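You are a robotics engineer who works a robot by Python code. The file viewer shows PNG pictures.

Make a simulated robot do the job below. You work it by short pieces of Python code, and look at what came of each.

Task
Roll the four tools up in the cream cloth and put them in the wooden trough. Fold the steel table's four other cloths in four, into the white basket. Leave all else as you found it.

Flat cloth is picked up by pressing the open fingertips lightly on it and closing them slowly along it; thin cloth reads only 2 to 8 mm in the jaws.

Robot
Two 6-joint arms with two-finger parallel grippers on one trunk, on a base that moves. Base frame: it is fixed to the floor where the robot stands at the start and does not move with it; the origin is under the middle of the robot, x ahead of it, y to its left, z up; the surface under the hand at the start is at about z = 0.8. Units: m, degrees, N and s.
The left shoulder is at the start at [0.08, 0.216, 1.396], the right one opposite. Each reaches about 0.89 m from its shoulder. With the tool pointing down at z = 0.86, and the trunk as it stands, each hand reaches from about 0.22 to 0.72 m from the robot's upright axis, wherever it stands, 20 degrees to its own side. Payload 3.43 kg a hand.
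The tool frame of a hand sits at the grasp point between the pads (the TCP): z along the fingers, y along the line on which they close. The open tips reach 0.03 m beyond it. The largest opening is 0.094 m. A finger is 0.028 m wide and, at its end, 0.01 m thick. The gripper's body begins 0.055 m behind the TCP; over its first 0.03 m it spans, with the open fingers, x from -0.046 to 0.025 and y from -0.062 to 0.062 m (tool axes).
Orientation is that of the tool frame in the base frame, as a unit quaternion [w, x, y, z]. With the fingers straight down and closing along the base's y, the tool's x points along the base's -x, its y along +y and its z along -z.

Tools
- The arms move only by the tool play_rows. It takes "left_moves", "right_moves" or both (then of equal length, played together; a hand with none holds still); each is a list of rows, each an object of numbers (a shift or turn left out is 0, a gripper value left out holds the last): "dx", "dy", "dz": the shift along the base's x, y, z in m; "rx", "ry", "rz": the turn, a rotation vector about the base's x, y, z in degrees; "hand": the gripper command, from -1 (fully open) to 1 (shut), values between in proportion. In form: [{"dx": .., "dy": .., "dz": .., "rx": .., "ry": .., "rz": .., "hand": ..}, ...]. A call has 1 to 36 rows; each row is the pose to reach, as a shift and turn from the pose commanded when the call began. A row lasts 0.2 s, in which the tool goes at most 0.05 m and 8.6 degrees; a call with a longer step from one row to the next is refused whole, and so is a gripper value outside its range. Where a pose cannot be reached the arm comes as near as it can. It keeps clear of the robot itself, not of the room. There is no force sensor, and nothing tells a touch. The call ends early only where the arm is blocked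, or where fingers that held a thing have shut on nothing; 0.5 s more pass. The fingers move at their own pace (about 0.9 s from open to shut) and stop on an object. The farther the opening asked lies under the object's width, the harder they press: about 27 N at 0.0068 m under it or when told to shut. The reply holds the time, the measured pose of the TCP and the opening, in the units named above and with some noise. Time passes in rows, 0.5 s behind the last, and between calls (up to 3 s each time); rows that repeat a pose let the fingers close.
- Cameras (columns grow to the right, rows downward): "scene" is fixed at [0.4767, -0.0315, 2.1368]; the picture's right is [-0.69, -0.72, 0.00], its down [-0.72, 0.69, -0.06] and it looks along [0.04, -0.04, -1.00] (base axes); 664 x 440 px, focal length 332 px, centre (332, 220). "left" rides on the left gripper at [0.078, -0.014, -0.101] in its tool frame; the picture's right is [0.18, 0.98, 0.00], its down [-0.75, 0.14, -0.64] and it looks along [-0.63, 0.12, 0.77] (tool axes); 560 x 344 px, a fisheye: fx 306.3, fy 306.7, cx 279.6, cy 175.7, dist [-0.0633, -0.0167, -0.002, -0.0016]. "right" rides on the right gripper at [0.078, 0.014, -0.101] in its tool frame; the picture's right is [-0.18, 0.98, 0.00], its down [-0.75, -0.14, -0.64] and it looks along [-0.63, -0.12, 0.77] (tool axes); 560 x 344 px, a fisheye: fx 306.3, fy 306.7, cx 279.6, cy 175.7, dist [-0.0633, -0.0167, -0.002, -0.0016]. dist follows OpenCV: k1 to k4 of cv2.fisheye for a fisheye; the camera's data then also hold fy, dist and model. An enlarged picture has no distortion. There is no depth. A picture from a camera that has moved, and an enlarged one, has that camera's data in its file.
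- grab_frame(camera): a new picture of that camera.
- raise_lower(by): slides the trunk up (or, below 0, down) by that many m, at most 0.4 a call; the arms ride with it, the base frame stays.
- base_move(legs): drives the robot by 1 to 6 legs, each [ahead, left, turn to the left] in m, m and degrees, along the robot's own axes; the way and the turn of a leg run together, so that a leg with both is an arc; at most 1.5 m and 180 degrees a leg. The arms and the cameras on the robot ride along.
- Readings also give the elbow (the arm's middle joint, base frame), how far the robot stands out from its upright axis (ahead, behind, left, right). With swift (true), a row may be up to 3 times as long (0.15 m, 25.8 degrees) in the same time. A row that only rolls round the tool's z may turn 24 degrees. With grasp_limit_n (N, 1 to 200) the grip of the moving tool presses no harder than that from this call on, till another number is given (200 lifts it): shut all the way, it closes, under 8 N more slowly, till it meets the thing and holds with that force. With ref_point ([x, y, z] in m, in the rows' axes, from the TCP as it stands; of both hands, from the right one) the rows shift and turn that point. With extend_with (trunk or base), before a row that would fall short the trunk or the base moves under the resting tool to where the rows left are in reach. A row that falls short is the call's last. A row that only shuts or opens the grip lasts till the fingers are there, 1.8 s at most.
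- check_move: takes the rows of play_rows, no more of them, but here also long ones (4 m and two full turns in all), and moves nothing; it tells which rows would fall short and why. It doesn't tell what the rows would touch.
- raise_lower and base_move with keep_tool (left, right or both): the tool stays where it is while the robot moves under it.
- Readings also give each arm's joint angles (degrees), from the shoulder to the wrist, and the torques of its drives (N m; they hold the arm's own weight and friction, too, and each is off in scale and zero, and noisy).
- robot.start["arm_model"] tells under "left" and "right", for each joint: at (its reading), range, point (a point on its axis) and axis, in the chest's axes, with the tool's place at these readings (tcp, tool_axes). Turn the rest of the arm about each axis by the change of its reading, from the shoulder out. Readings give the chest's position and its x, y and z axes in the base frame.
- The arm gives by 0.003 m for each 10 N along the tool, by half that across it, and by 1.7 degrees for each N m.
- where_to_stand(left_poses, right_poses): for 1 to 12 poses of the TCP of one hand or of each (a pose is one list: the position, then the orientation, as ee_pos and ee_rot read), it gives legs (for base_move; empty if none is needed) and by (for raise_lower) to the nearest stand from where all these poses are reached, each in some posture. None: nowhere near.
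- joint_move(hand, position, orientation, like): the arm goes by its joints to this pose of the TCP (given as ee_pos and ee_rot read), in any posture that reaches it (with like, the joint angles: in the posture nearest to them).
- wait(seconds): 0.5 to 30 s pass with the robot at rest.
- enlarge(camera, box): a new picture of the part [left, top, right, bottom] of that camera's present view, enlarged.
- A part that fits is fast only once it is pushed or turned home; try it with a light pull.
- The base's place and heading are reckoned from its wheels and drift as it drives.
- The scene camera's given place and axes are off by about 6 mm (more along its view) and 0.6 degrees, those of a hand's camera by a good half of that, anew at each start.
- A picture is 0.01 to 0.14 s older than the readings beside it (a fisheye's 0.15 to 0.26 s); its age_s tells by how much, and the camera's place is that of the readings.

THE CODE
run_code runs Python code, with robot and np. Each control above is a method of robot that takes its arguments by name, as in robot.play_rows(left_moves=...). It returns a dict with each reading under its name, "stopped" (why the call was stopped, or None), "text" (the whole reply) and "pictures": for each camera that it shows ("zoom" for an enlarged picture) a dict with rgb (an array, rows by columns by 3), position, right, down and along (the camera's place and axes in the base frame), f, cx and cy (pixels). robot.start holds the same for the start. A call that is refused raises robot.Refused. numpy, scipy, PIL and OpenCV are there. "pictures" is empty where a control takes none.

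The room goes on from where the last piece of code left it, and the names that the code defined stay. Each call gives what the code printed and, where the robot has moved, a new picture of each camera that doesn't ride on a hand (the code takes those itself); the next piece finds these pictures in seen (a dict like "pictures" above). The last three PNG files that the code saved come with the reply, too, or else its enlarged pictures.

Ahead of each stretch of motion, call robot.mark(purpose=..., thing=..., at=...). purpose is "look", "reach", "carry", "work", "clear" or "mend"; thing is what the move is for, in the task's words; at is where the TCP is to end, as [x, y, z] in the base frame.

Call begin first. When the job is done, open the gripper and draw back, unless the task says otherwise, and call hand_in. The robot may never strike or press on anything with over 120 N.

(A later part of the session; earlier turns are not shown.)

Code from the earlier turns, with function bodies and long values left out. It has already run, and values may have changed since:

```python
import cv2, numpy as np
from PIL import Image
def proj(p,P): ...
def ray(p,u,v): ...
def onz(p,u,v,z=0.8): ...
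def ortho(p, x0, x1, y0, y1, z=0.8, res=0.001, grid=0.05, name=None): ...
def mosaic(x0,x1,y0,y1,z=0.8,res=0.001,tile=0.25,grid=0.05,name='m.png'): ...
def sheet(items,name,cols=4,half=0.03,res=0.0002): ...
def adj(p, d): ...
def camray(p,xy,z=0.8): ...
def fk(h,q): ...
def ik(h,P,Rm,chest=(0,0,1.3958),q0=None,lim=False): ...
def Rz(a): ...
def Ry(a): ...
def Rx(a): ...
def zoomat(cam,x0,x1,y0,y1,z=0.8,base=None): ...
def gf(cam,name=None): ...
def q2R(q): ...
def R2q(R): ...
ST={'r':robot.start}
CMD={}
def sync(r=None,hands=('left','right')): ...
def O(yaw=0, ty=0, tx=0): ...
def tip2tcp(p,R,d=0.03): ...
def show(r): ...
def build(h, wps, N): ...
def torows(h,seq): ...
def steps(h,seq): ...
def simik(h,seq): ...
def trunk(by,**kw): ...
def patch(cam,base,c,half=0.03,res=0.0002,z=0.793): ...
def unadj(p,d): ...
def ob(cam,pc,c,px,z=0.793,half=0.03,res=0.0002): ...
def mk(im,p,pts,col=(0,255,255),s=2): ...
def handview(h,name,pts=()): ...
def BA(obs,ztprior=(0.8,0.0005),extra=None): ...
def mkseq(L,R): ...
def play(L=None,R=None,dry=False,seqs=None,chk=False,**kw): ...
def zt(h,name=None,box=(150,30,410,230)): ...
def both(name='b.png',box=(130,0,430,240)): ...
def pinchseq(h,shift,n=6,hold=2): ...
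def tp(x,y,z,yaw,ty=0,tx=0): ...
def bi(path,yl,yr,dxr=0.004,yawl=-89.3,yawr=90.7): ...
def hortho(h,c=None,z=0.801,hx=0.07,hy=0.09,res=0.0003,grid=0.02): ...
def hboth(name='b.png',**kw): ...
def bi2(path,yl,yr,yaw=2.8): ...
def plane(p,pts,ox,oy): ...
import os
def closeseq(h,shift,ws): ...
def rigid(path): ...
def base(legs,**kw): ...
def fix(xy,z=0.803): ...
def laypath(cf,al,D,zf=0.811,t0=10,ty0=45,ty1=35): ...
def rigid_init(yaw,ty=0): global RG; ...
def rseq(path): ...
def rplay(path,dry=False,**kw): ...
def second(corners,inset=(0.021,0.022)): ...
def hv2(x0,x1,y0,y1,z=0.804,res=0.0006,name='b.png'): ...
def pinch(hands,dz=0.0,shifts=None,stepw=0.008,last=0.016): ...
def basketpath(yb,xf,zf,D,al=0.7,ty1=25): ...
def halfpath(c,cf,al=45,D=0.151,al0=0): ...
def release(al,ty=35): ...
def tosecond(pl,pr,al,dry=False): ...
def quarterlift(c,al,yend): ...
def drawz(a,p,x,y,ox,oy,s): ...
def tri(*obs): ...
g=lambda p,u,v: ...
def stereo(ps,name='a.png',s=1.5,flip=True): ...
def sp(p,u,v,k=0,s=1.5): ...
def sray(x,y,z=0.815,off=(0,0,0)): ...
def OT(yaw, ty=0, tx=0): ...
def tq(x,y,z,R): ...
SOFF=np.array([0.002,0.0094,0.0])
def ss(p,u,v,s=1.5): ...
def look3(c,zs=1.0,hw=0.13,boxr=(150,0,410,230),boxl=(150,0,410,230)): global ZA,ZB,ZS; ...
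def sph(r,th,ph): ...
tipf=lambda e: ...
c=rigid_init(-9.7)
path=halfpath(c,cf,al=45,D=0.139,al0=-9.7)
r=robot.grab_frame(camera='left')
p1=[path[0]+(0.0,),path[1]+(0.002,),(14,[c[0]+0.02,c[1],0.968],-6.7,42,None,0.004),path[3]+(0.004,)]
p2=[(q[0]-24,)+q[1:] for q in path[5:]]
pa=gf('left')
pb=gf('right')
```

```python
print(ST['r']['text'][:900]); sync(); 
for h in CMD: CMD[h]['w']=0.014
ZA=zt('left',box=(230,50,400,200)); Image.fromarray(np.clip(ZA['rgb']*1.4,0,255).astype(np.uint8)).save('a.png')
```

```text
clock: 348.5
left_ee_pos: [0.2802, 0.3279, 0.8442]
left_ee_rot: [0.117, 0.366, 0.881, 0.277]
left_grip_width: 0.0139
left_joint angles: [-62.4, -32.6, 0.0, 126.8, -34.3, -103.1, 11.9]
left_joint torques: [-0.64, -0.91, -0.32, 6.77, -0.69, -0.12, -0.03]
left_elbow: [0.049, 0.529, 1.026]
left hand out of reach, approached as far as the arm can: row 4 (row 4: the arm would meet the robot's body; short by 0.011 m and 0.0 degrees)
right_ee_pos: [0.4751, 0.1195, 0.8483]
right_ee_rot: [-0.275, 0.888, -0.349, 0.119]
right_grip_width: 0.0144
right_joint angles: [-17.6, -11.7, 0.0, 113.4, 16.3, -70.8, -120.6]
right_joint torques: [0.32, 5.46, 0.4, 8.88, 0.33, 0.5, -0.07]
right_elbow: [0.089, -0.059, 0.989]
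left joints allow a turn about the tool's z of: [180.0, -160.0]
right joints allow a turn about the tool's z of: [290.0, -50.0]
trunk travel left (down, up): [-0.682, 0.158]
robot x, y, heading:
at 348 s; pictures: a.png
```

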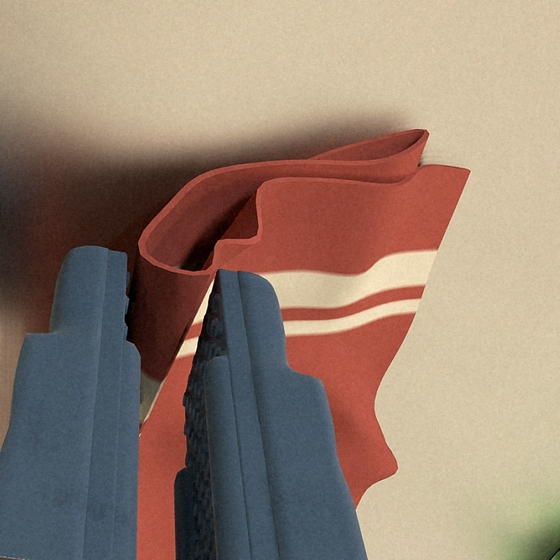

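```python
F=Rz(45)@Ry(-47); u=np.array([.7071,.7071,0]); n=np.array([-.7071,.7071,0])
def oldcam(h,tcp,R):
    p=dict(gf(h)); r=ST['r']; P0=np.array(r[h+'_ee_pos']); R0=q2R(r[h+'_ee_rot']); T=R@R0.T
    p['position']=np.array(tcp)+T@(np.array(p['position'])-P0)
    for k in ('right','down','along'): p[k]=T@np.array(p[k])
    return p
for h,tcp,sg,pts in (('left',[0.3873,0.435,0.9827],1,[(208,67),(303,69),(440,152)]),('right',[0.5898,0.2341,0.9819],-1,[(1412-840,54),(1389-840,48),(1228-840,112)])):
    R=F@RG[h][1]; p=oldcam(h,tcp,R); tip=np.array(tcp)+R[:,2]*0.03
    for off in (0.015,0.023,0.031):
      out=[]
      for (a,b) in pts:
        d=ray(p,a/1.5,b/1.5); t=((tip+sg*off*n)-p['position'])@n/(d@n); X=p['position']+t*d-tip; out.append(np.round([X@u,X[2]],3))
      print(h,off,out)
ZB=zt('right',box=(150,40,330,220)); Image.fromarray(np.clip(ZB['rgb']*1.4,0,255).astype(np.uint8)).save('a.png')
mosaic(0.26,0.52,0.22,0.46,z=0.803,res=0.0003,tile=0.13,grid=0.02,name='m.png'); I=np.array(Image.open('m.png')); Image.fromarray(np.clip(I*1.7,0,255).astype(np.uint8)).save('m.png')
```

```text
left 0.015 [array([-0.017, -0.139]), array([ 0.021, -0.104]), array([ 0.009, -0.001])]
left 0.023 [array([-0.028, -0.113]), array([ 0.006, -0.082]), array([-0.005,  0.009])]
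left 0.031 [array([-0.039, -0.087]), array([-0.01, -0.06]), array([-0.019,  0.019])]
right 0.015 [array([ 0.018, -0.138]), array([ 0.036, -0.142]), array([ 0.035, -0.02 ])]
right 0.023 [array([ 0.002, -0.11 ]), array([ 0.018, -0.114]), array([ 0.017, -0.007])]
right 0.031 [array([-0.014, -0.083]), array([-0.   , -0.086]), array([-0.001,  0.005])]
at 348 s; pictures: a.png, m.png
```

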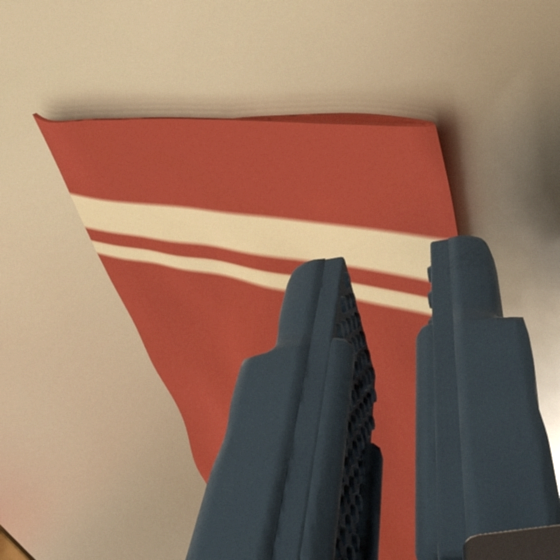

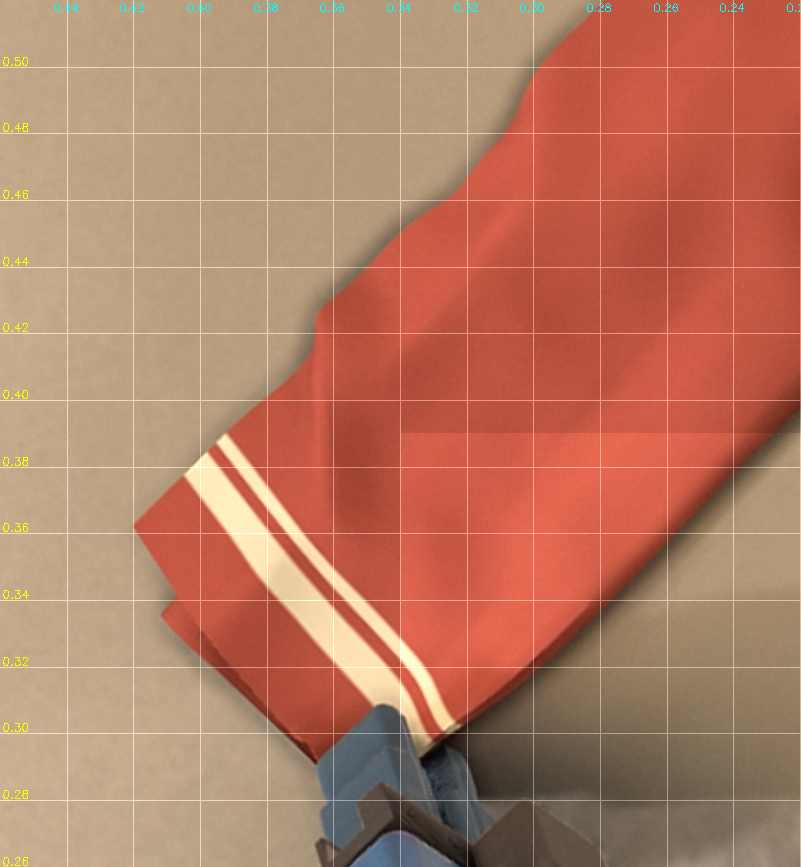

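```python
r=ST['r']; tcp=np.array(r['left_ee_pos']); R=q2R(r['left_ee_rot']); tip=tcp+R[:,2]*0.03
print('tip u,n,z',tip@u,tip@n,tip[2], 'tilt',np.degrees(np.arccos(-R[2,2])))
for sg in (1,-1): q=tip+sg*R[:,1]*0.007; print('pad',q@u,q[2])
pts=[(468,168),(420,178),(380,182),(320,180),(265,183),(257,205),(255,240),(222,243),(215,270),(175,270),(140,243),(160,212),(200,175),(255,163),(310,160),(370,168),(410,158),(428,133),(370,140)]
for off in (0.018,0.023):
    out=[]
    for a,b in pts:
        d=ray(ZA,a,b); t=((tip+off*n)-ZA['position'])@n/(d@n); X=ZA['position']+t*d; out.append((round(X@u,4),round(X[2],4)))
    print(off,np.array(out).T)
for a,b in [(468,168),(428,133),(310,160)]:
    X=onz(ZA,a,b,0.802); print(X,X@u,X@n-tip@n)
r=ST['r']; tcpR=np.array(r['right_ee_pos']); RR=q2R(r['right_ee_rot']); tipR=tcpR+RR[:,2]*0.03; print('R tip',tipR@u,tipR@n,tipR[2])
for a,b in [(35,116),(437,125),(455,235)]:
    X=onz(ZB,a,b,0.805); print(X,X@u,X@n-tipR@n)
```

```text
tip u,n,z 0.4471894320956788 0.033591113648647974 0.8196221791341631 tilt 34.9891451263334
pad 0.4529242492468029 0.8236360577091255
pad 0.4414546149445547 0.8156083005592007
0.018 [[0.5357 0.5176 0.5057 0.4919 0.4785 0.4702 0.4606 0.4539 0.4469 0.4404 0.4398 0.4497 0.467  0.4828 0.497  0.5089 0.5242 0.5426 0.5216]
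 [0.8126 0.814  0.8133 0.8095 0.8079 0.8153 0.8262 0.8254 0.8324 0.8305 0.8215 0.8131 0.802  0.7997 0.801  0.8073 0.8051 0.7944 0.795 ]]
0.023 [[0.5221 0.5054 0.4943 0.4816 0.4692 0.4615 0.4527 0.4465 0.44   0.434  0.4335 0.4427 0.4586 0.4732 0.4863 0.4973 0.5114 0.5284 0.509 ]
 [0.8211 0.8223 0.8217 0.8181 0.8167 0.8235 0.8336 0.8329 0.8394 0.8376 0.8293 0.8215 0.8112 0.8091 0.8103 0.8161 0.8142 0.8043 0.8048]]
[0.3589 0.423  0.802 ] 0.5528729692025471 0.011710655498524583
[0.3368 0.4152 0.802 ] 0.5317048578074263 0.021846046857130895
[0.3138 0.3875 0.802 ] 0.49583638678886255 0.018534405886649577
R tip 0.4375929238004421 -0.25140140630733376 0.823686454374477
[0.5962 0.2169 0.805 ] 0.5749323355684754 -0.0168569190230366
[0.5059 0.114  0.805 ] 0.4383501379440741 -0.025718840720793057
[0.4896 0.1291 0.805 ] 0.43744205920909546 -0.003537435075751827
at 348 s; pictures: none, as the robot has not moved
```

```python
robot.mark(purpose='mend',thing='red cloth: tucked-under hem',at=[0.495,0.139,0.8305])
UN=lambda a,b,z: u*a+n*b+np.array([0,0,z])
Rr=Rz(45)@O(90,3)
RW=[(4,*tq(*UN(0.446,-0.2535,0.822),Rz(45)@O(90,12)),0.027),(8,UN(0.4465,-0.2535,0.8303),Rr,0.027)]
cl=CMD['left']; pl=cl['p']+cl['R'][:,2]*0.002
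LW=[(2,pl,cl['R'],0.014),(3,pl,cl['R'],0.0),(8,pl,cl['R'],0.0)]
play(LW,RW,dry=True,chk=True)
play(LW,RW)
both('b.png',box=(170,40,390,230))
```

```text
left n 8 step 0.001 0.0 ikerr 0.00 qmin [ -62.  -33.    0.  127.  -34. -103.   12.] qmax [ -62.  -33.    0.  127.  -34. -103.   12.]
right n 8 step 0.008 7.7 ikerr 0.00 qmin [ -26.  -10.    0.   95.    1. -101. -119.] qmax [ -19.    8.    0.  113.   14.  -74. -109.]
every row is in reach
left [0.2814 0.3289 0.843 ] err mm [0.4 0.2 0.4] deg [0. 0. 0.] w 0.0025 q [-61.8, -32.6, 0.0, 126.6, -34.3, -102.6, 11.6] tq [-0.57, -1.34, -0.1, 6.59, -0.69, -0.1, 0.0]
right [0.4956 0.1369 0.8319] err mm [0.6 0.4 1.6] deg [ 0.1  0.1 -0. ] w 0.0274 q [-26.0, 8.1, 0.0, 95.6, 1.1, -100.8, -108.8] tq [0.58, 9.41, 0.72, 6.38, 0.21, -0.19, 0.01]
stopped None t 350.3 chest [0.0442, 0.1674, 1.351] base [0.046, 0.1654, -0.1]
at 350 s; pictures: scene, b.png
```

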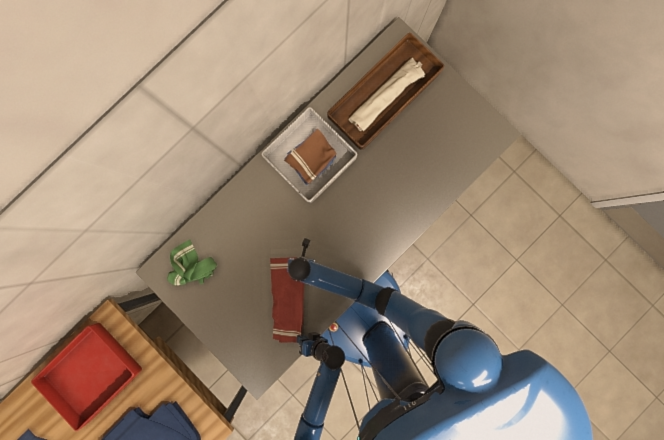

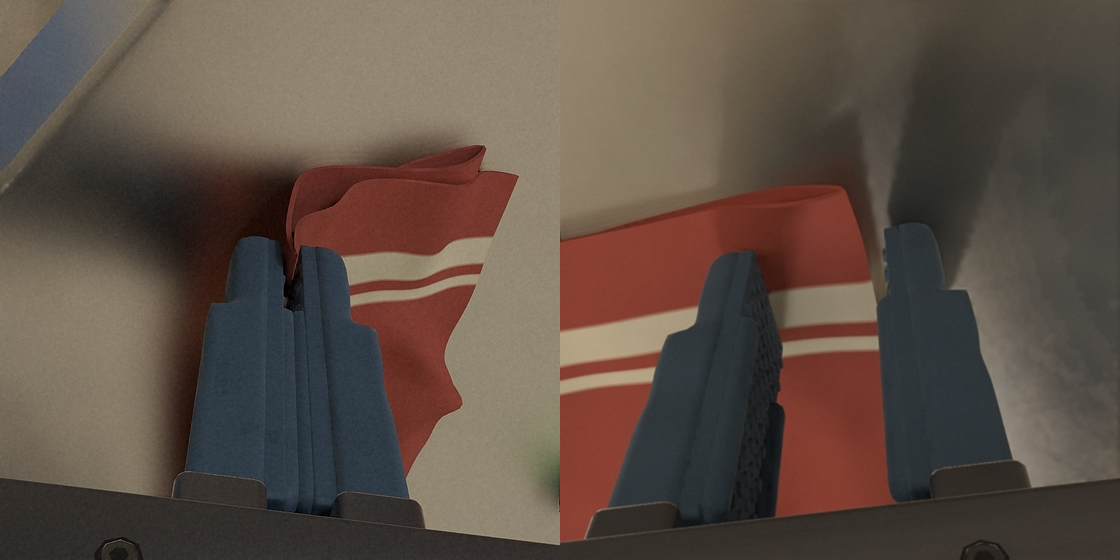

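```python
pinch(('right',))
both('b.png',box=(170,40,390,230))
w=ST['r']['right_grip_width']
if w>0.0015:
    tl=CMD['left']['p']+CMD['left']['R'][:,2]*0.03; tr=CMD['right']['p']+CMD['right']['R'][:,2]*0.03
    nl,nr=tl@n,tr@n; print(nl,nr,nl-nr)
    P=[(4,0.462,0.848,0.842,38,14),(9,0.515,0.91,0.91,46,34),(15,0.60,0.958,0.958,55,55)]
    LW=[(t,*tq(*UN(a,nl+0.002*t/15,zl),Rz(45)@O(-90,a1)),None) for t,a,zl,zr,a1,a2 in P]
    RW=[(t,*tq(*UN(a,nr,zr),Rz(45)@O(90,a2)),None) for t,a,zl,zr,a1,a2 in P]
    play(LW,RW,dry=True,chk=True)
```

```text
left [0.2811 0.3289 0.8428] err mm [0.1 0.2 0.2] deg [0. 0. 0.] w 0.0025 q [-61.9, -32.7, 0.0, 126.6, -34.3, -102.6, 11.7] tq [-0.74, -1.39, -0.3, 7.09, -0.65, -0.18, -0.01]
right [0.4956 0.1375 0.8322] err mm [0.6 1.  1.9] deg [-0.1  0.1  0.1] w 0.0025 q [-26.2, 8.2, 0.0, 95.6, 0.9, -101.0, -108.8] tq [0.86, 8.92, 0.6, 7.06, 0.04, -0.2, -0.06]
stopped None t 352.3 chest [0.0441, 0.1675, 1.3509] base [0.0459, 0.1654, -0.1]
0.03358194322522451 -0.25349513786999994 0.28707708109522445
left n 15 step 0.020 2.0 ikerr 0.00 qmin [ -62.  -33.    0.  127.  -51. -106.  -26.] qmax [-27. -31.   0. 141. -35. -87.  11.]
right n 15 step 0.019 4.6 ikerr 0.00 qmin [ -26.    3.    0.   97.    1. -100. -111.] qmax [ -23.    8.    0.  114.   19.  -63. -109.]
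every row is in reach
at 352 s; pictures: scene, b.png
```

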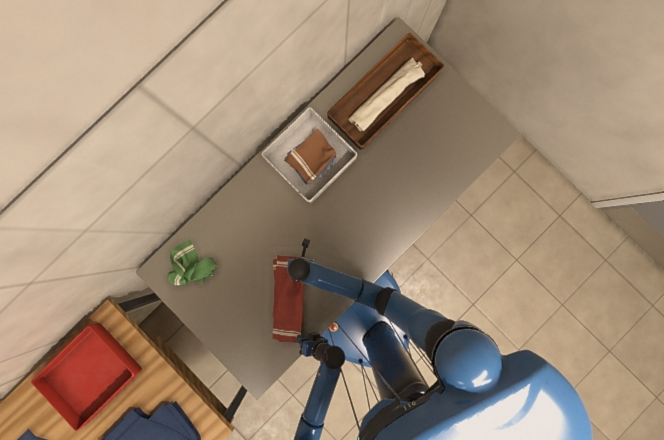

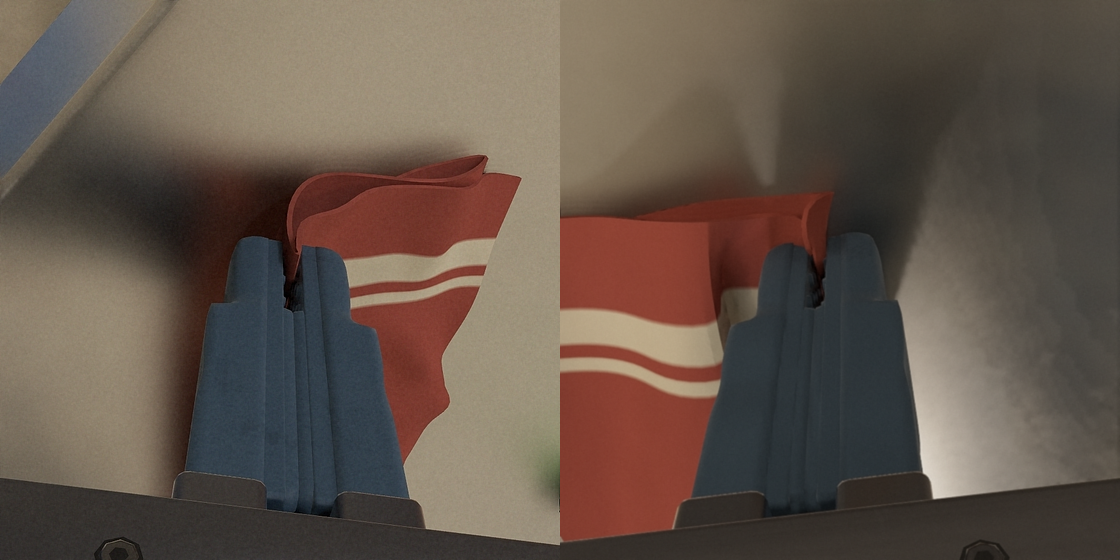

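```python
mosaic(0.26,0.66,0.08,0.46,z=0.803,res=0.0006,name='m.png')
ZB=zt('right',box=(60,40,330,220)); Image.fromarray(np.clip(ZB['rgb']*1.4,0,255).astype(np.uint8)).save('a.png')
```

```text
at 352 s; pictures: m.png, a.png
```

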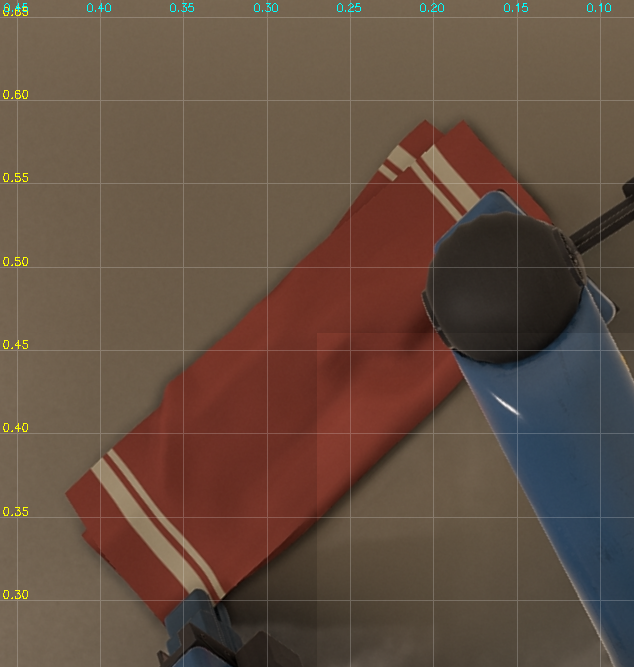

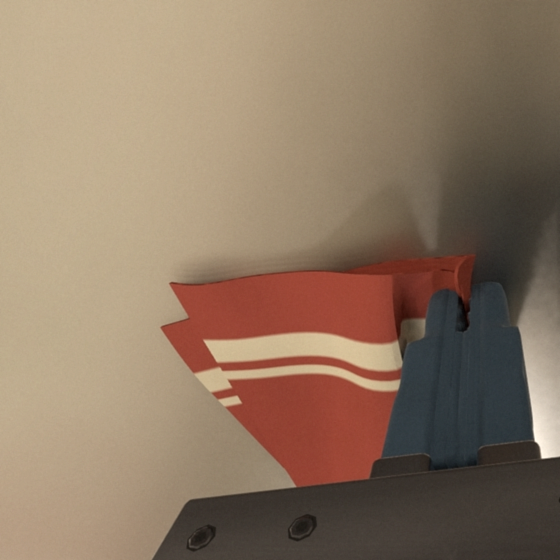

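```python
play(LW,RW)
ZA=zt('left',box=(90,10,330,230)); ZB=zt('right',box=(230,10,470,230))
Image.fromarray(np.clip(np.hstack([ZA['rgb'],ZB['rgb']])*1.4,0,255).astype(np.uint8)).save('a.png')
ZS=zoomat('scene',0.36,0.66,0.2,0.5,z=0.9); Image.fromarray(np.clip(ZS['rgb']*1.5,0,255).astype(np.uint8)).save('m.png')
```

```text
left [0.3823 0.4322 0.9749] err mm [ 0.6  0.2 -0.3] deg [ 0.2  0.1 -0.1] w 0.0025 q [-26.8, -31.3, 0.0, 140.6, -51.4, -87.0, -26.4] tq [-0.8, -0.4, -0.49, 6.91, -1.07, 0.31, -0.03]
right [0.587  0.2283 0.975 ] err mm [ 0.9  0.7 -0.2] deg [-0.   0.3  0.2] w 0.0024 q [-24.6, 6.0, 0.0, 108.6, 19.0, -63.0, -111.0] tq [1.13, 11.51, 1.33, 8.75, 0.21, 1.03, -0.08]
stopped None t 355.8 chest [0.0447, 0.1675, 1.3509] base [0.0459, 0.1654, -0.1]
at 357 s; pictures: scene, a.png, m.png
```

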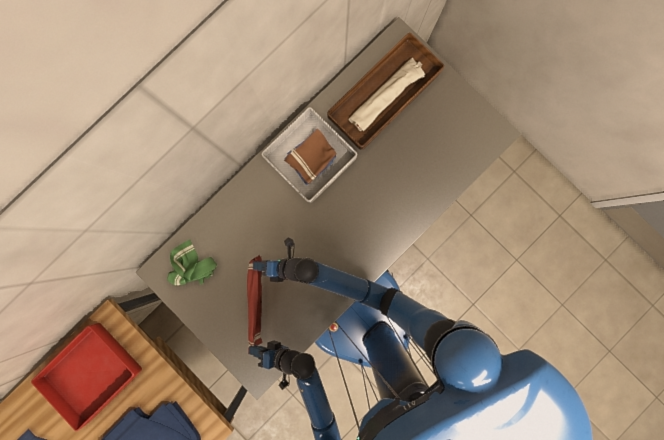

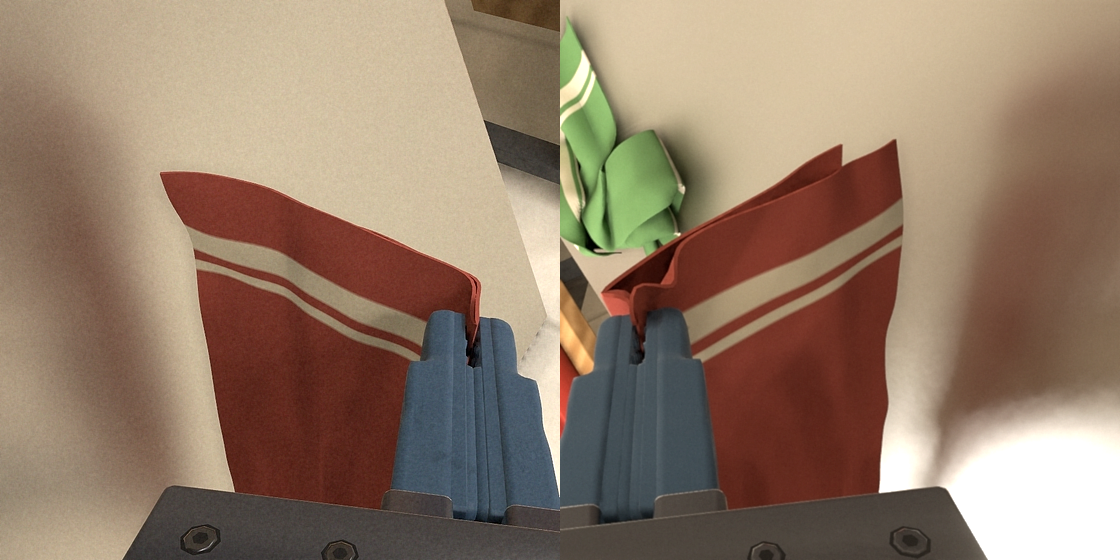

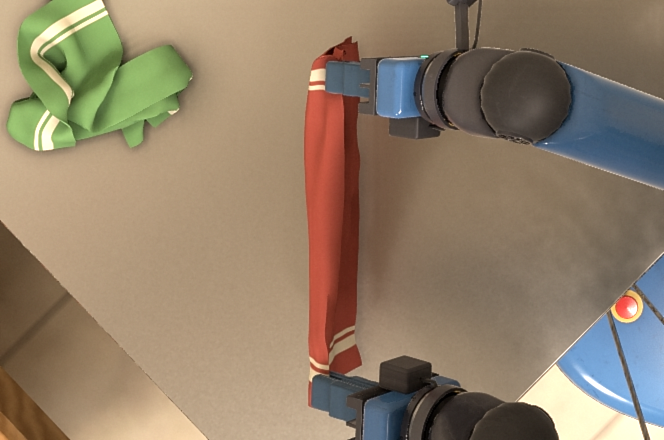

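```python
for o in [(ss(ZS,361,364,1),(ZA,161,173)),(ss(ZS,358,43,1),(ZB,335,140)),(ss(ZS,351,37,1),(ZB,282,145)),(ss(ZS,355,332,1),(ZA,193,245))]:
    X,e=tri(*o); print(np.round([X@u,X@n,X[2]],4),e)
# hem in the middle: scene silhouette at z=0.83
for a,b in [(358,100),(358,200),(356,300),(305,150),(310,300)]:
    c0,dd=ss(ZS,a,b,1)
    for z in (0.83,0.93):
        X=c0+dd*(z-c0[2])/dd[2]; print(a,b,z,np.round([X@u,X@n],3),end=' | ')
    print()
```

```text
[0.5945 0.0518 0.8266] [0.0041, 0.0041]
[ 0.6094 -0.2766  0.8347] [0.0008, 0.0008]
[ 0.6102 -0.2835  0.8635] [0.0017, 0.0017]
[0.6035 0.0211 0.8231] [0.003, 0.003]
358 100 0.83 [ 0.609 -0.218] | 358 100 0.93 [ 0.587 -0.228] | 
358 200 0.83 [ 0.606 -0.114] | 358 200 0.93 [ 0.584 -0.133] | 
356 300 0.83 [ 0.605 -0.012] | 356 300 0.93 [ 0.583 -0.038] | 
305 150 0.83 [ 0.663 -0.165] | 305 150 0.93 [ 0.637 -0.179] | 
310 300 0.83 [ 0.653 -0.011] | 310 300 0.93 [ 0.627 -0.037] |
at 357 s; pictures: none, as the robot has not moved
```

```python
c=rigid_init(45,55); print(c@u,c@n,c[2])
n0=c@n
P=[(2,0.596,0.0,0.944,53),(5,0.570,-0.005,0.928,49),(8,0.538,-0.012,0.913,45),(12,0.497,-0.022,0.872,40),(15,0.468,-0.028,0.836,36),(18,0.452,-0.03,0.811,33)]
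path=[(t,UN(a,n0+b,z),45,ty,None) for t,a,b,z,ty in P]
cf=path[-1][1]
rel=[(19,cf+[0,0,0.002],45,33,0.014),(20,cf+[0,0,0.004],45,33,0.016),(23,cf-u*0.02+[0,0,0.02],45,31,0.018),(26,cf-u*0.02+[0,0,0.05],45,31,0.025)]
rplay(path+rel,dry=True,chk=True)
```

```text
0.5999884919999999 -0.10895450753485106 0.958
left n 26 step 0.016 1.4 ikerr 0.00 qmin [ -60.  -32.    0.  124.  -50. -111.  -26.] qmax [-26. -27.   0. 140. -31. -87.   8.]
right n 26 step 0.016 1.4 ikerr 0.00 qmin [ -25.   -8.    0.  107.   16.  -84. -122.] qmax [ -13.    6.    0.  117.   19.  -63. -111.]
every row is in reach
at 357 s; pictures: scene
```

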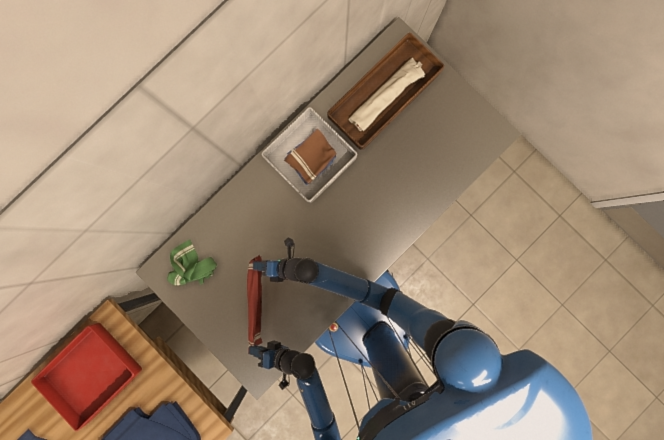

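```python
robot.mark(purpose='work',thing='red cloth: lay the first fold',at=[0.41,0.21,0.836])
P=[(3,0.600,-0.026,0.945,52),(6,0.572,-0.03,0.928,48),(9,0.538,-0.03,0.913,45)]
rplay([(t,UN(a,n0+b,z),45,ty,None) for t,a,b,z,ty in P])
ZA=zt('left',box=(90,10,370,230)); ZB=zt('right',box=(190,10,470,230))
Image.fromarray(np.clip(np.hstack([ZA['rgb'],ZB['rgb']])*1.4,0,255).astype(np.uint8)).save('a.png')
ZS=zoomat('scene',0.36,0.66,0.2,0.5,z=0.9); Image.fromarray(np.clip(ZS['rgb']*1.5,0,255).astype(np.uint8)).save('m.png')
```

```text
left [0.3621 0.3694 0.9338] err mm [ 0.6  0.  -0.4] deg [ 0.2  0.3 -0.1] w 0.0025 q [-40.6, -27.5, 0.0, 136.2, -45.7, -100.3, -16.7] tq [0.05, 0.58, -0.22, 7.11, -0.86, 0.16, -0.12]
right [0.5664 0.1657 0.934 ] err mm [ 0.5  0.7 -0.2] deg [-0.   0.1 -0. ] w 0.0024 q [-18.3, 2.1, 0.0, 110.7, 19.4, -72.1, -115.8] tq [1.58, 9.65, 1.0, 9.36, 0.48, 0.59, -0.21]
stopped None t 358.8 chest [0.0448, 0.1674, 1.3509] base [0.0459, 0.1654, -0.1]
at 359 s; pictures: scene, a.png, m.png
```

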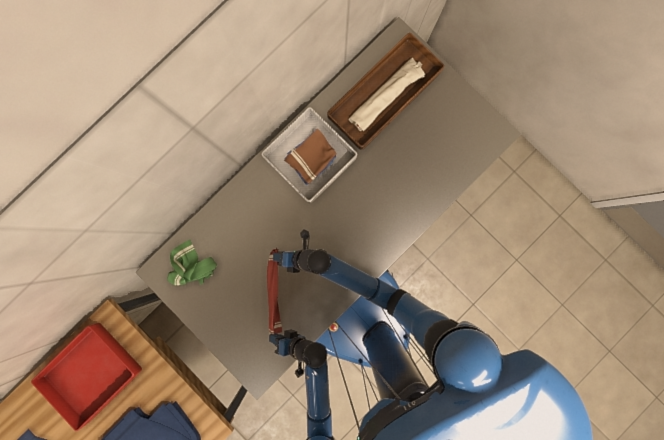

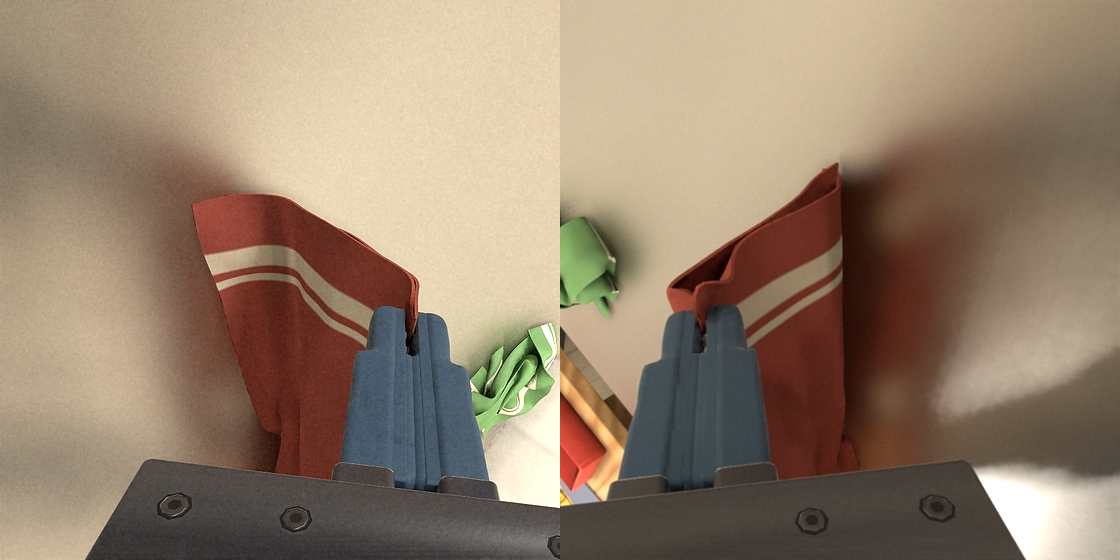

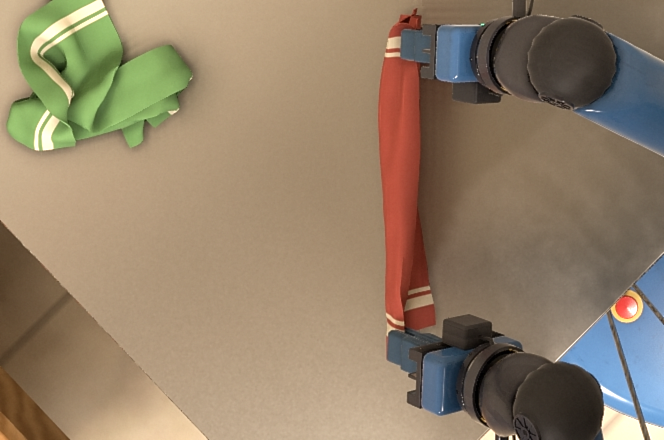

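```python
P=[(3,0.566,0.918,38),(7,0.612,0.895,25),(11,0.652,0.853,10),(15,0.682,0.816,-1),(17,0.692,0.810,-5)]
path=[(t,UN(a,n0-0.03,z),45,ty,None) for t,a,z,ty in P]
cf=path[-1][1]
rel=[(18,cf+[0,0,0.001],45,-5,0.014),(20,cf+u*0.006+[0,0,0.004],45,-5,0.024),(24,cf+u*0.016+[0,0,0.04],45,2,0.03)]
rplay(path+rel,dry=True,chk=True)
```

```text
left n 24 step 0.016 3.9 ikerr 0.00 qmin [ -38.  -27.    0.   98.  -44. -111.  -63.] qmax [ 19.   8.   0. 139.   2. -98. -19.]
right n 24 step 0.016 3.9 ikerr 4.68 qmin [ -31.    3.    0.   12.   -1.  -87. -115.] qmax [ -19.   62.    0.  110.   19.  -67. -103.]
right hand would fall short: row 14, 15, 16, 17, 18, 19, 20, 21, 22, 23, 24 (row 14: the arm is stretched; short by 0.012 m and 2.0 degrees; the last pose is in reach with the trunk moved by -0.15 m; with extend_with the robot looks for a place from which the rows are in reach)
at 359 s; pictures: scene
```

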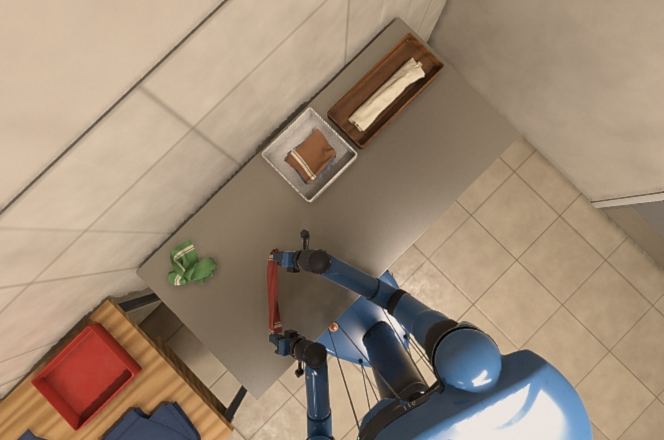

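```python
P=[(3,0.566,0.918,39),(7,0.610,0.893,28),(11,0.648,0.852,18),(15,0.674,0.817,12),(17,0.683,0.810,12)]
path=[(t,UN(a,n0-0.03,z),45,ty,None) for t,a,z,ty in P]
cf=path[-1][1]
rel=[(18,cf+[0,0,0.001],45,12,0.014),(20,cf+u*0.004+[0,0,0.005],45,12,0.024),(24,cf+u*0.004+[0,0,0.045],45,14,0.03)]
rplay(path+rel,dry=True,chk=True)
chk=robot.check_move(**{h+'_moves':torows(h,s) for h,s in rseq(path+rel)[0].items()})['text']
if 'every row' in chk:
    rplay(path+rel)
    mosaic(0.30,0.75,0.12,0.56,z=0.803,res=0.0006,name='m.png');
    pa=gf('left'); pb=gf('right'); stereo([pa,pb],'a.png',s=1.5,flip=False)
```

```text
left n 24 step 0.015 2.9 ikerr 0.00 qmin [ -38.  -27.    0.  110.  -44. -102.  -59.] qmax [ 13.  -3.   0. 139.  -6. -96. -18.]
right n 24 step 0.015 2.9 ikerr 0.00 qmin [ -30.    3.    0.   26.    3.  -84. -115.] qmax [ -19.   51.    0.  110.   19.  -66. -106.]
every row is in reach
left [0.4769 0.4851 0.884 ] err mm [ 0.2  0.5 -0.1] deg [-0.1  0.2 -0.4] w 0.0297 q [12.1, -2.8, 0.0, 116.9, -7.5, -102.3, -59.8] tq [-0.77, 9.03, -0.32, 7.04, -0.23, 0.24, 0.01]
right [0.6813 0.2806 0.8838] err mm [ 0.2  0.4 -0.3] deg [ 0.  -0.1  0.2] w 0.0304 q [-29.4, 44.5, 0.0, 45.7, 4.0, -76.7, -106.3] tq [1.33, 22.68, 1.16, 8.39, 0.13, 0.13, -0.04]
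stopped None t 364.6 chest [0.0449, 0.1676, 1.3509] base [0.0459, 0.1654, -0.1]
at 365 s; pictures: scene, m.png, a.png
```

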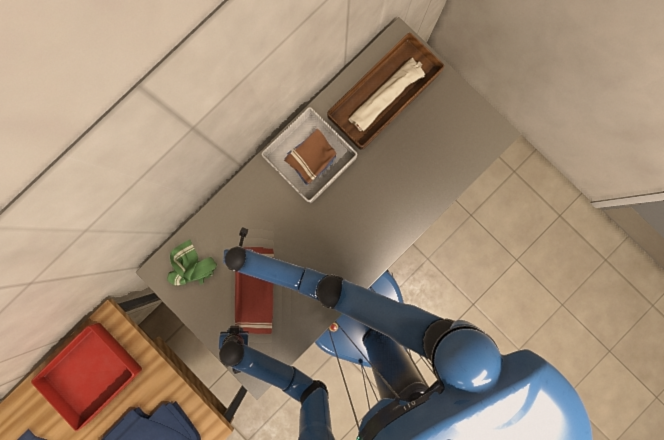

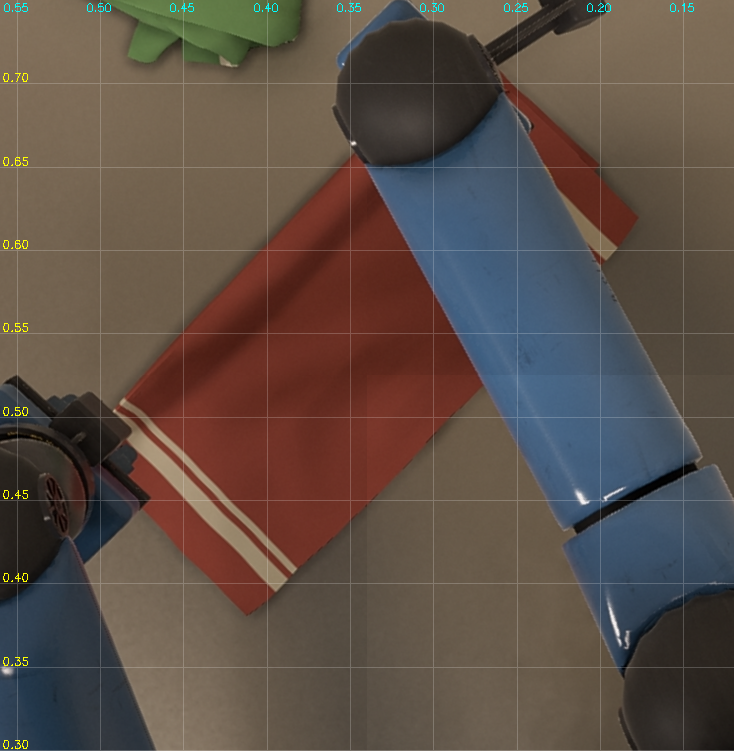

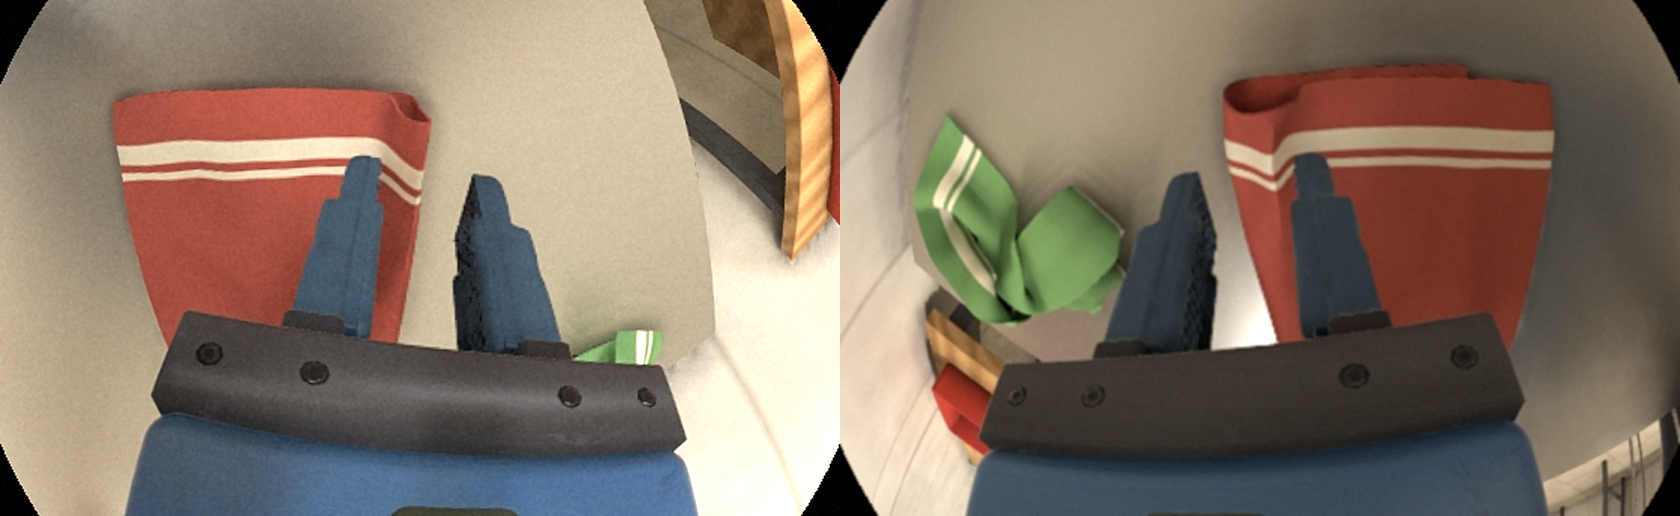

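```python
ZA=zt('left',box=(60,20,310,200)); ZB=zt('right',box=(240,10,490,190))
Image.fromarray(np.clip(np.hstack([ZA['rgb'],ZB['rgb']])*1.4,0,255).astype(np.uint8)).save('a.png'); print(ZA['rgb'].shape)
im=mosaic(0.36,0.64,0.15,0.52,z=0.803,res=0.0004,tile=0.14,name='m.png'); I=np.array(Image.open('m.png')); Image.fromarray(np.clip(I*1.7,0,255).astype(np.uint8)).save('m.png')
```

```text
(560, 560, 3)
at 365 s; pictures: a.png, m.png
```

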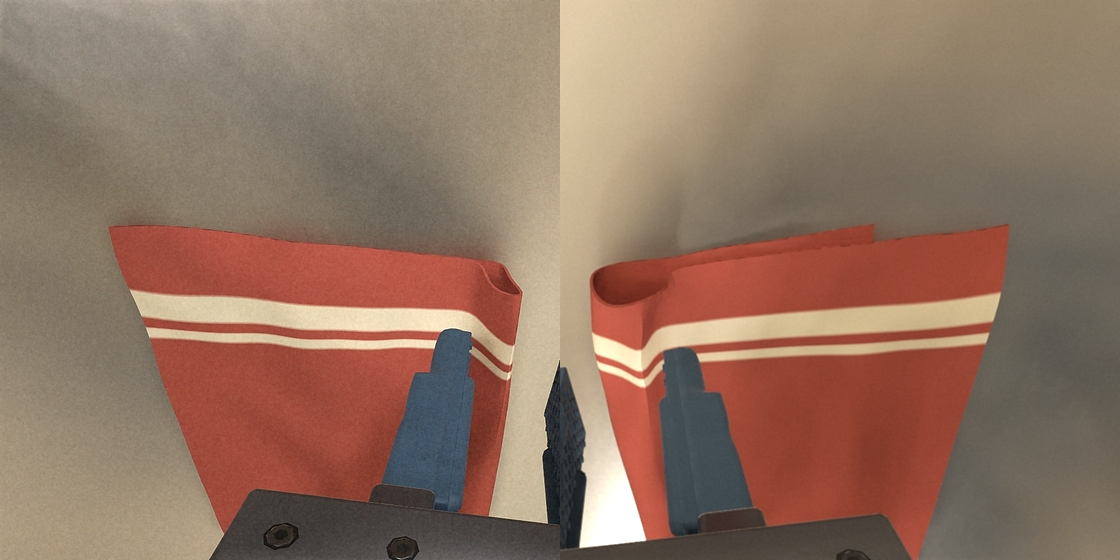

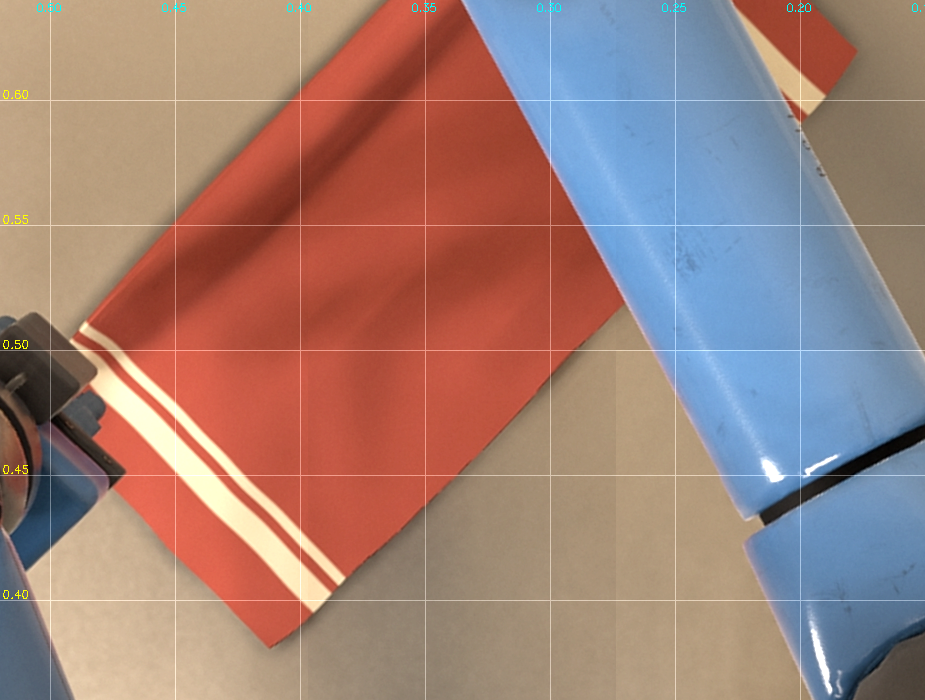

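```python
f3=lambda X: np.round([X@u,X@n,X[2]],4)
for nm,p,a,b,z in [('L top corner',ZA,109,226,0.803),('L kink',ZA,265,240,0.803),('L fold',ZA,522,291,0.818),('L fold base',ZA,500,263,0.803),('R top',ZB,1008-560,225,0.802),('R bottom',ZB,873-560,225,0.802),('R fold',ZB,591-560,278,0.81),('R crest',ZB,625-560,304,0.818)]:
    print(nm,f3(onz(p,a,b,z)))
for x,y in [(0.381,0.412),(0.62,0.177),(0.52,0.27),(0.505,0.492),(0.64,0.363)]: print(f3(np.array([x,y,0.803])+SOFF))
```

```text
L top corner [0.5607 0.0251 0.803 ]
L kink [0.6065 0.0253 0.803 ]
L fold [0.7    0.0201 0.818 ]
L fold base [0.6935 0.025  0.803 ]
R top [ 0.5691 -0.3056  0.802 ]
R bottom [ 0.608  -0.3102  0.802 ]
R fold [ 0.7082 -0.3049  0.81  ]
R crest [ 0.6936 -0.2966  0.818 ]
[0.5688 0.0272 0.803 ]
[ 0.5716 -0.308   0.803 ]
[ 0.5667 -0.1715  0.803 ]
[ 0.713 -0.004  0.803]
[ 0.7173 -0.1906  0.803 ]
at 365 s; pictures: none, as the robot has not moved
```

```python
ZB2=zt('right',box=(245,40,325,110)); ZA2=zt('left',box=(235,45,305,115))
Image.fromarray(np.clip(np.hstack([ZA2['rgb'],ZB2['rgb']])*1.5,0,255).astype(np.uint8)).save('a.png')
def prof(p,pts,n0):
    out=[]
    for a,b in pts:
        d=ray(p,a,b); t=(n0-p['position']@n)/(d@n); X=p['position']+t*d; out.append((X@u,X[2]))
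    out=np.array(out); return np.round(out.T,4), np.round(np.cumsum(np.linalg.norm(np.diff(out,axis=0),axis=1)),4)
for n0_ in (-0.306,-0.309):
    print(prof(ZB,[(448,225),(313,241),(200,258),(112,269),(105,290),(75,304),(42,300),(31,280),(45,264),(110,258),(200,242),(313,225)],n0_))
```

```text
(array([[0.5696, 0.6077, 0.644 , 0.6751, 0.674 , 0.6822, 0.6954, 0.7062, 0.7056, 0.6781, 0.6446, 0.6055],
       [0.8033, 0.8049, 0.8102, 0.8123, 0.8322, 0.8421, 0.8363, 0.8154, 0.7982, 0.7996, 0.7923, 0.7875]]), array([0.0381, 0.0748, 0.106 , 0.1259, 0.1387, 0.1532, 0.1767, 0.194 , 0.2214, 0.2557, 0.2951]))
(array([[0.5733, 0.6094, 0.6437, 0.6732, 0.6721, 0.6798, 0.6924, 0.7026, 0.702 , 0.676 , 0.6443, 0.6073],
       [0.8128, 0.8143, 0.8193, 0.8213, 0.8402, 0.8495, 0.8441, 0.8243, 0.8079, 0.8092, 0.8024, 0.7978]]), array([0.0361, 0.0708, 0.1003, 0.1192, 0.1314, 0.145 , 0.1673, 0.1837, 0.2097, 0.2422, 0.2795]))
at 365 s; pictures: a.png
```

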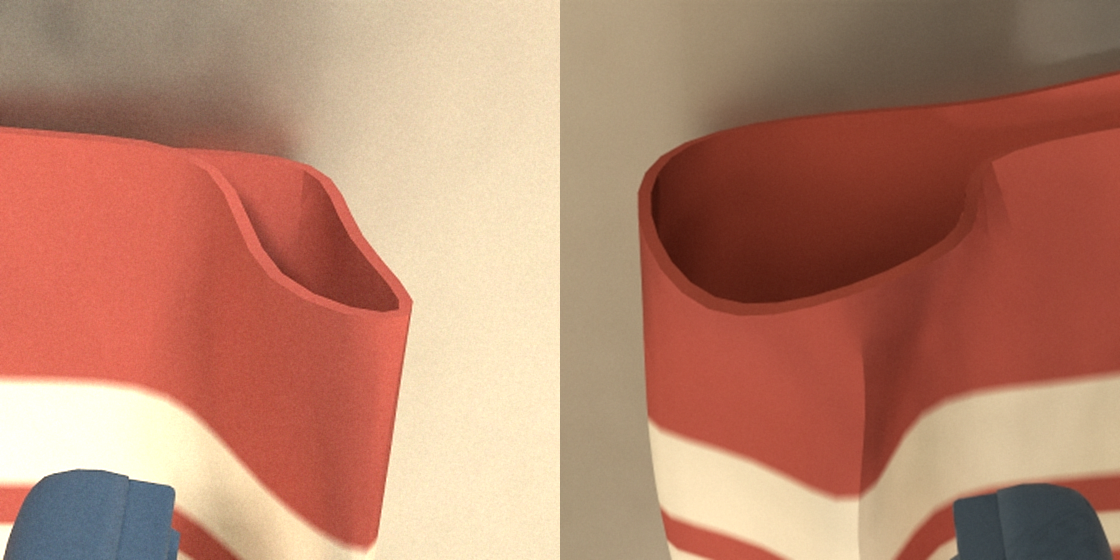

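```python
robot.mark(purpose='mend',thing='red cloth: even up the two layers',at=[0.613,0.212,0.83])
LW=[(4,*tq(*UN(0.645,0.004,0.85),Rz(45)@O(-90,12)),0.027),(10,UN(0.582,0.003,0.843),Rz(45)@O(-90,0),0.024)]
RW=[(4,*tq(*UN(0.645,-0.284,0.853),Rz(45)@O(90,10)),0.027),(10,UN(0.584,-0.284,0.843),Rz(45)@O(90,0),0.024)]
play(LW,RW,dry=True,chk=True); play(LW,RW)
ZA=zt('left',box=(170,30,390,230)); ZB=zt('right',box=(170,30,390,230))
Image.fromarray(np.clip(np.hstack([ZA['rgb'],ZB['rgb']])*1.4,0,255).astype(np.uint8)).save('a.png')
def hv3(dx=0.07,z=0.802,res=0.0003,name='b.png'):
    ims=[]
    for h in ('left','right'):
        r=ST['r']; P=np.array(r[h+'_ee_pos']); R=q2R(r[h+'_ee_rot']); w=r[h+'_grip_width']; T=P+R[:,2]*0.03
        x0,x1,y0,y1=T[0]-dx,T[0]+dx,T[1]-dx,T[1]+dx
        p=gf(h); ortho(p,x0,x1,y0,y1,z=z,res=res,grid=0.02,name='_t.png'); im=np.array(Image.open('_t.png')); os.remove('_t.png')
        im=np.clip(im*1.4,0,255).astype(np.uint8)
        for sg in (1,-1):
            pts=[P+R@np.array([a,sg*(w/2+b),0.03]) for a,b in ((-.012,0),(.012,0),(.012,.01),(-.012,.01))]
            q=np.array([[(y1-t[1])/res,(x1-t[0])/res] for t in pts]).round().astype(np.int32); cv2.polylines(im,[q],True,(255,0,255),1)
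        ims.append(im[:int(2*dx/res)-1,:int(2*dx/res)-1])
    Image.fromarray(np.hstack(ims)).save(name)
hv3()
```

```text
left n 10 step 0.015 2.8 ikerr 0.00 qmin [   6.  -10.    0.  117.   -8. -107.  -59.] qmax [  11.   -3.    0.  121.   -0. -102.  -51.]
right n 10 step 0.015 2.2 ikerr 0.00 qmin [ -29.   34.    0.   47.   -0.  -92. -107.] qmax [ -28.   44.    0.   59.    4.  -78. -106.]
every row is in reach
left [0.4098 0.4133 0.8425] err mm [ 0.4 -0.4 -0.5] deg [ 0.1 -0.  -0.3] w 0.0237 q [6.0, -10.2, 0.0, 117.6, -0.2, -107.4, -51.3] tq [-0.49, 5.67, -0.19, 7.09, 0.07, -0.11, -0.03]
right [0.6144 0.2122 0.8431] err mm [0.6 0.1 0.1] deg [ 0.1 -0.   0.2] w 0.0244 q [-28.0, 34.5, 0.0, 57.7, 0.2, -92.1, -107.2] tq [1.66, 19.68, 1.08, 8.23, 0.08, -0.07, -0.09]
stopped None t 366.8 chest [0.0448, 0.1674, 1.3509] base [0.0459, 0.1654, -0.1]
at 367 s; pictures: scene, a.png, b.png
```

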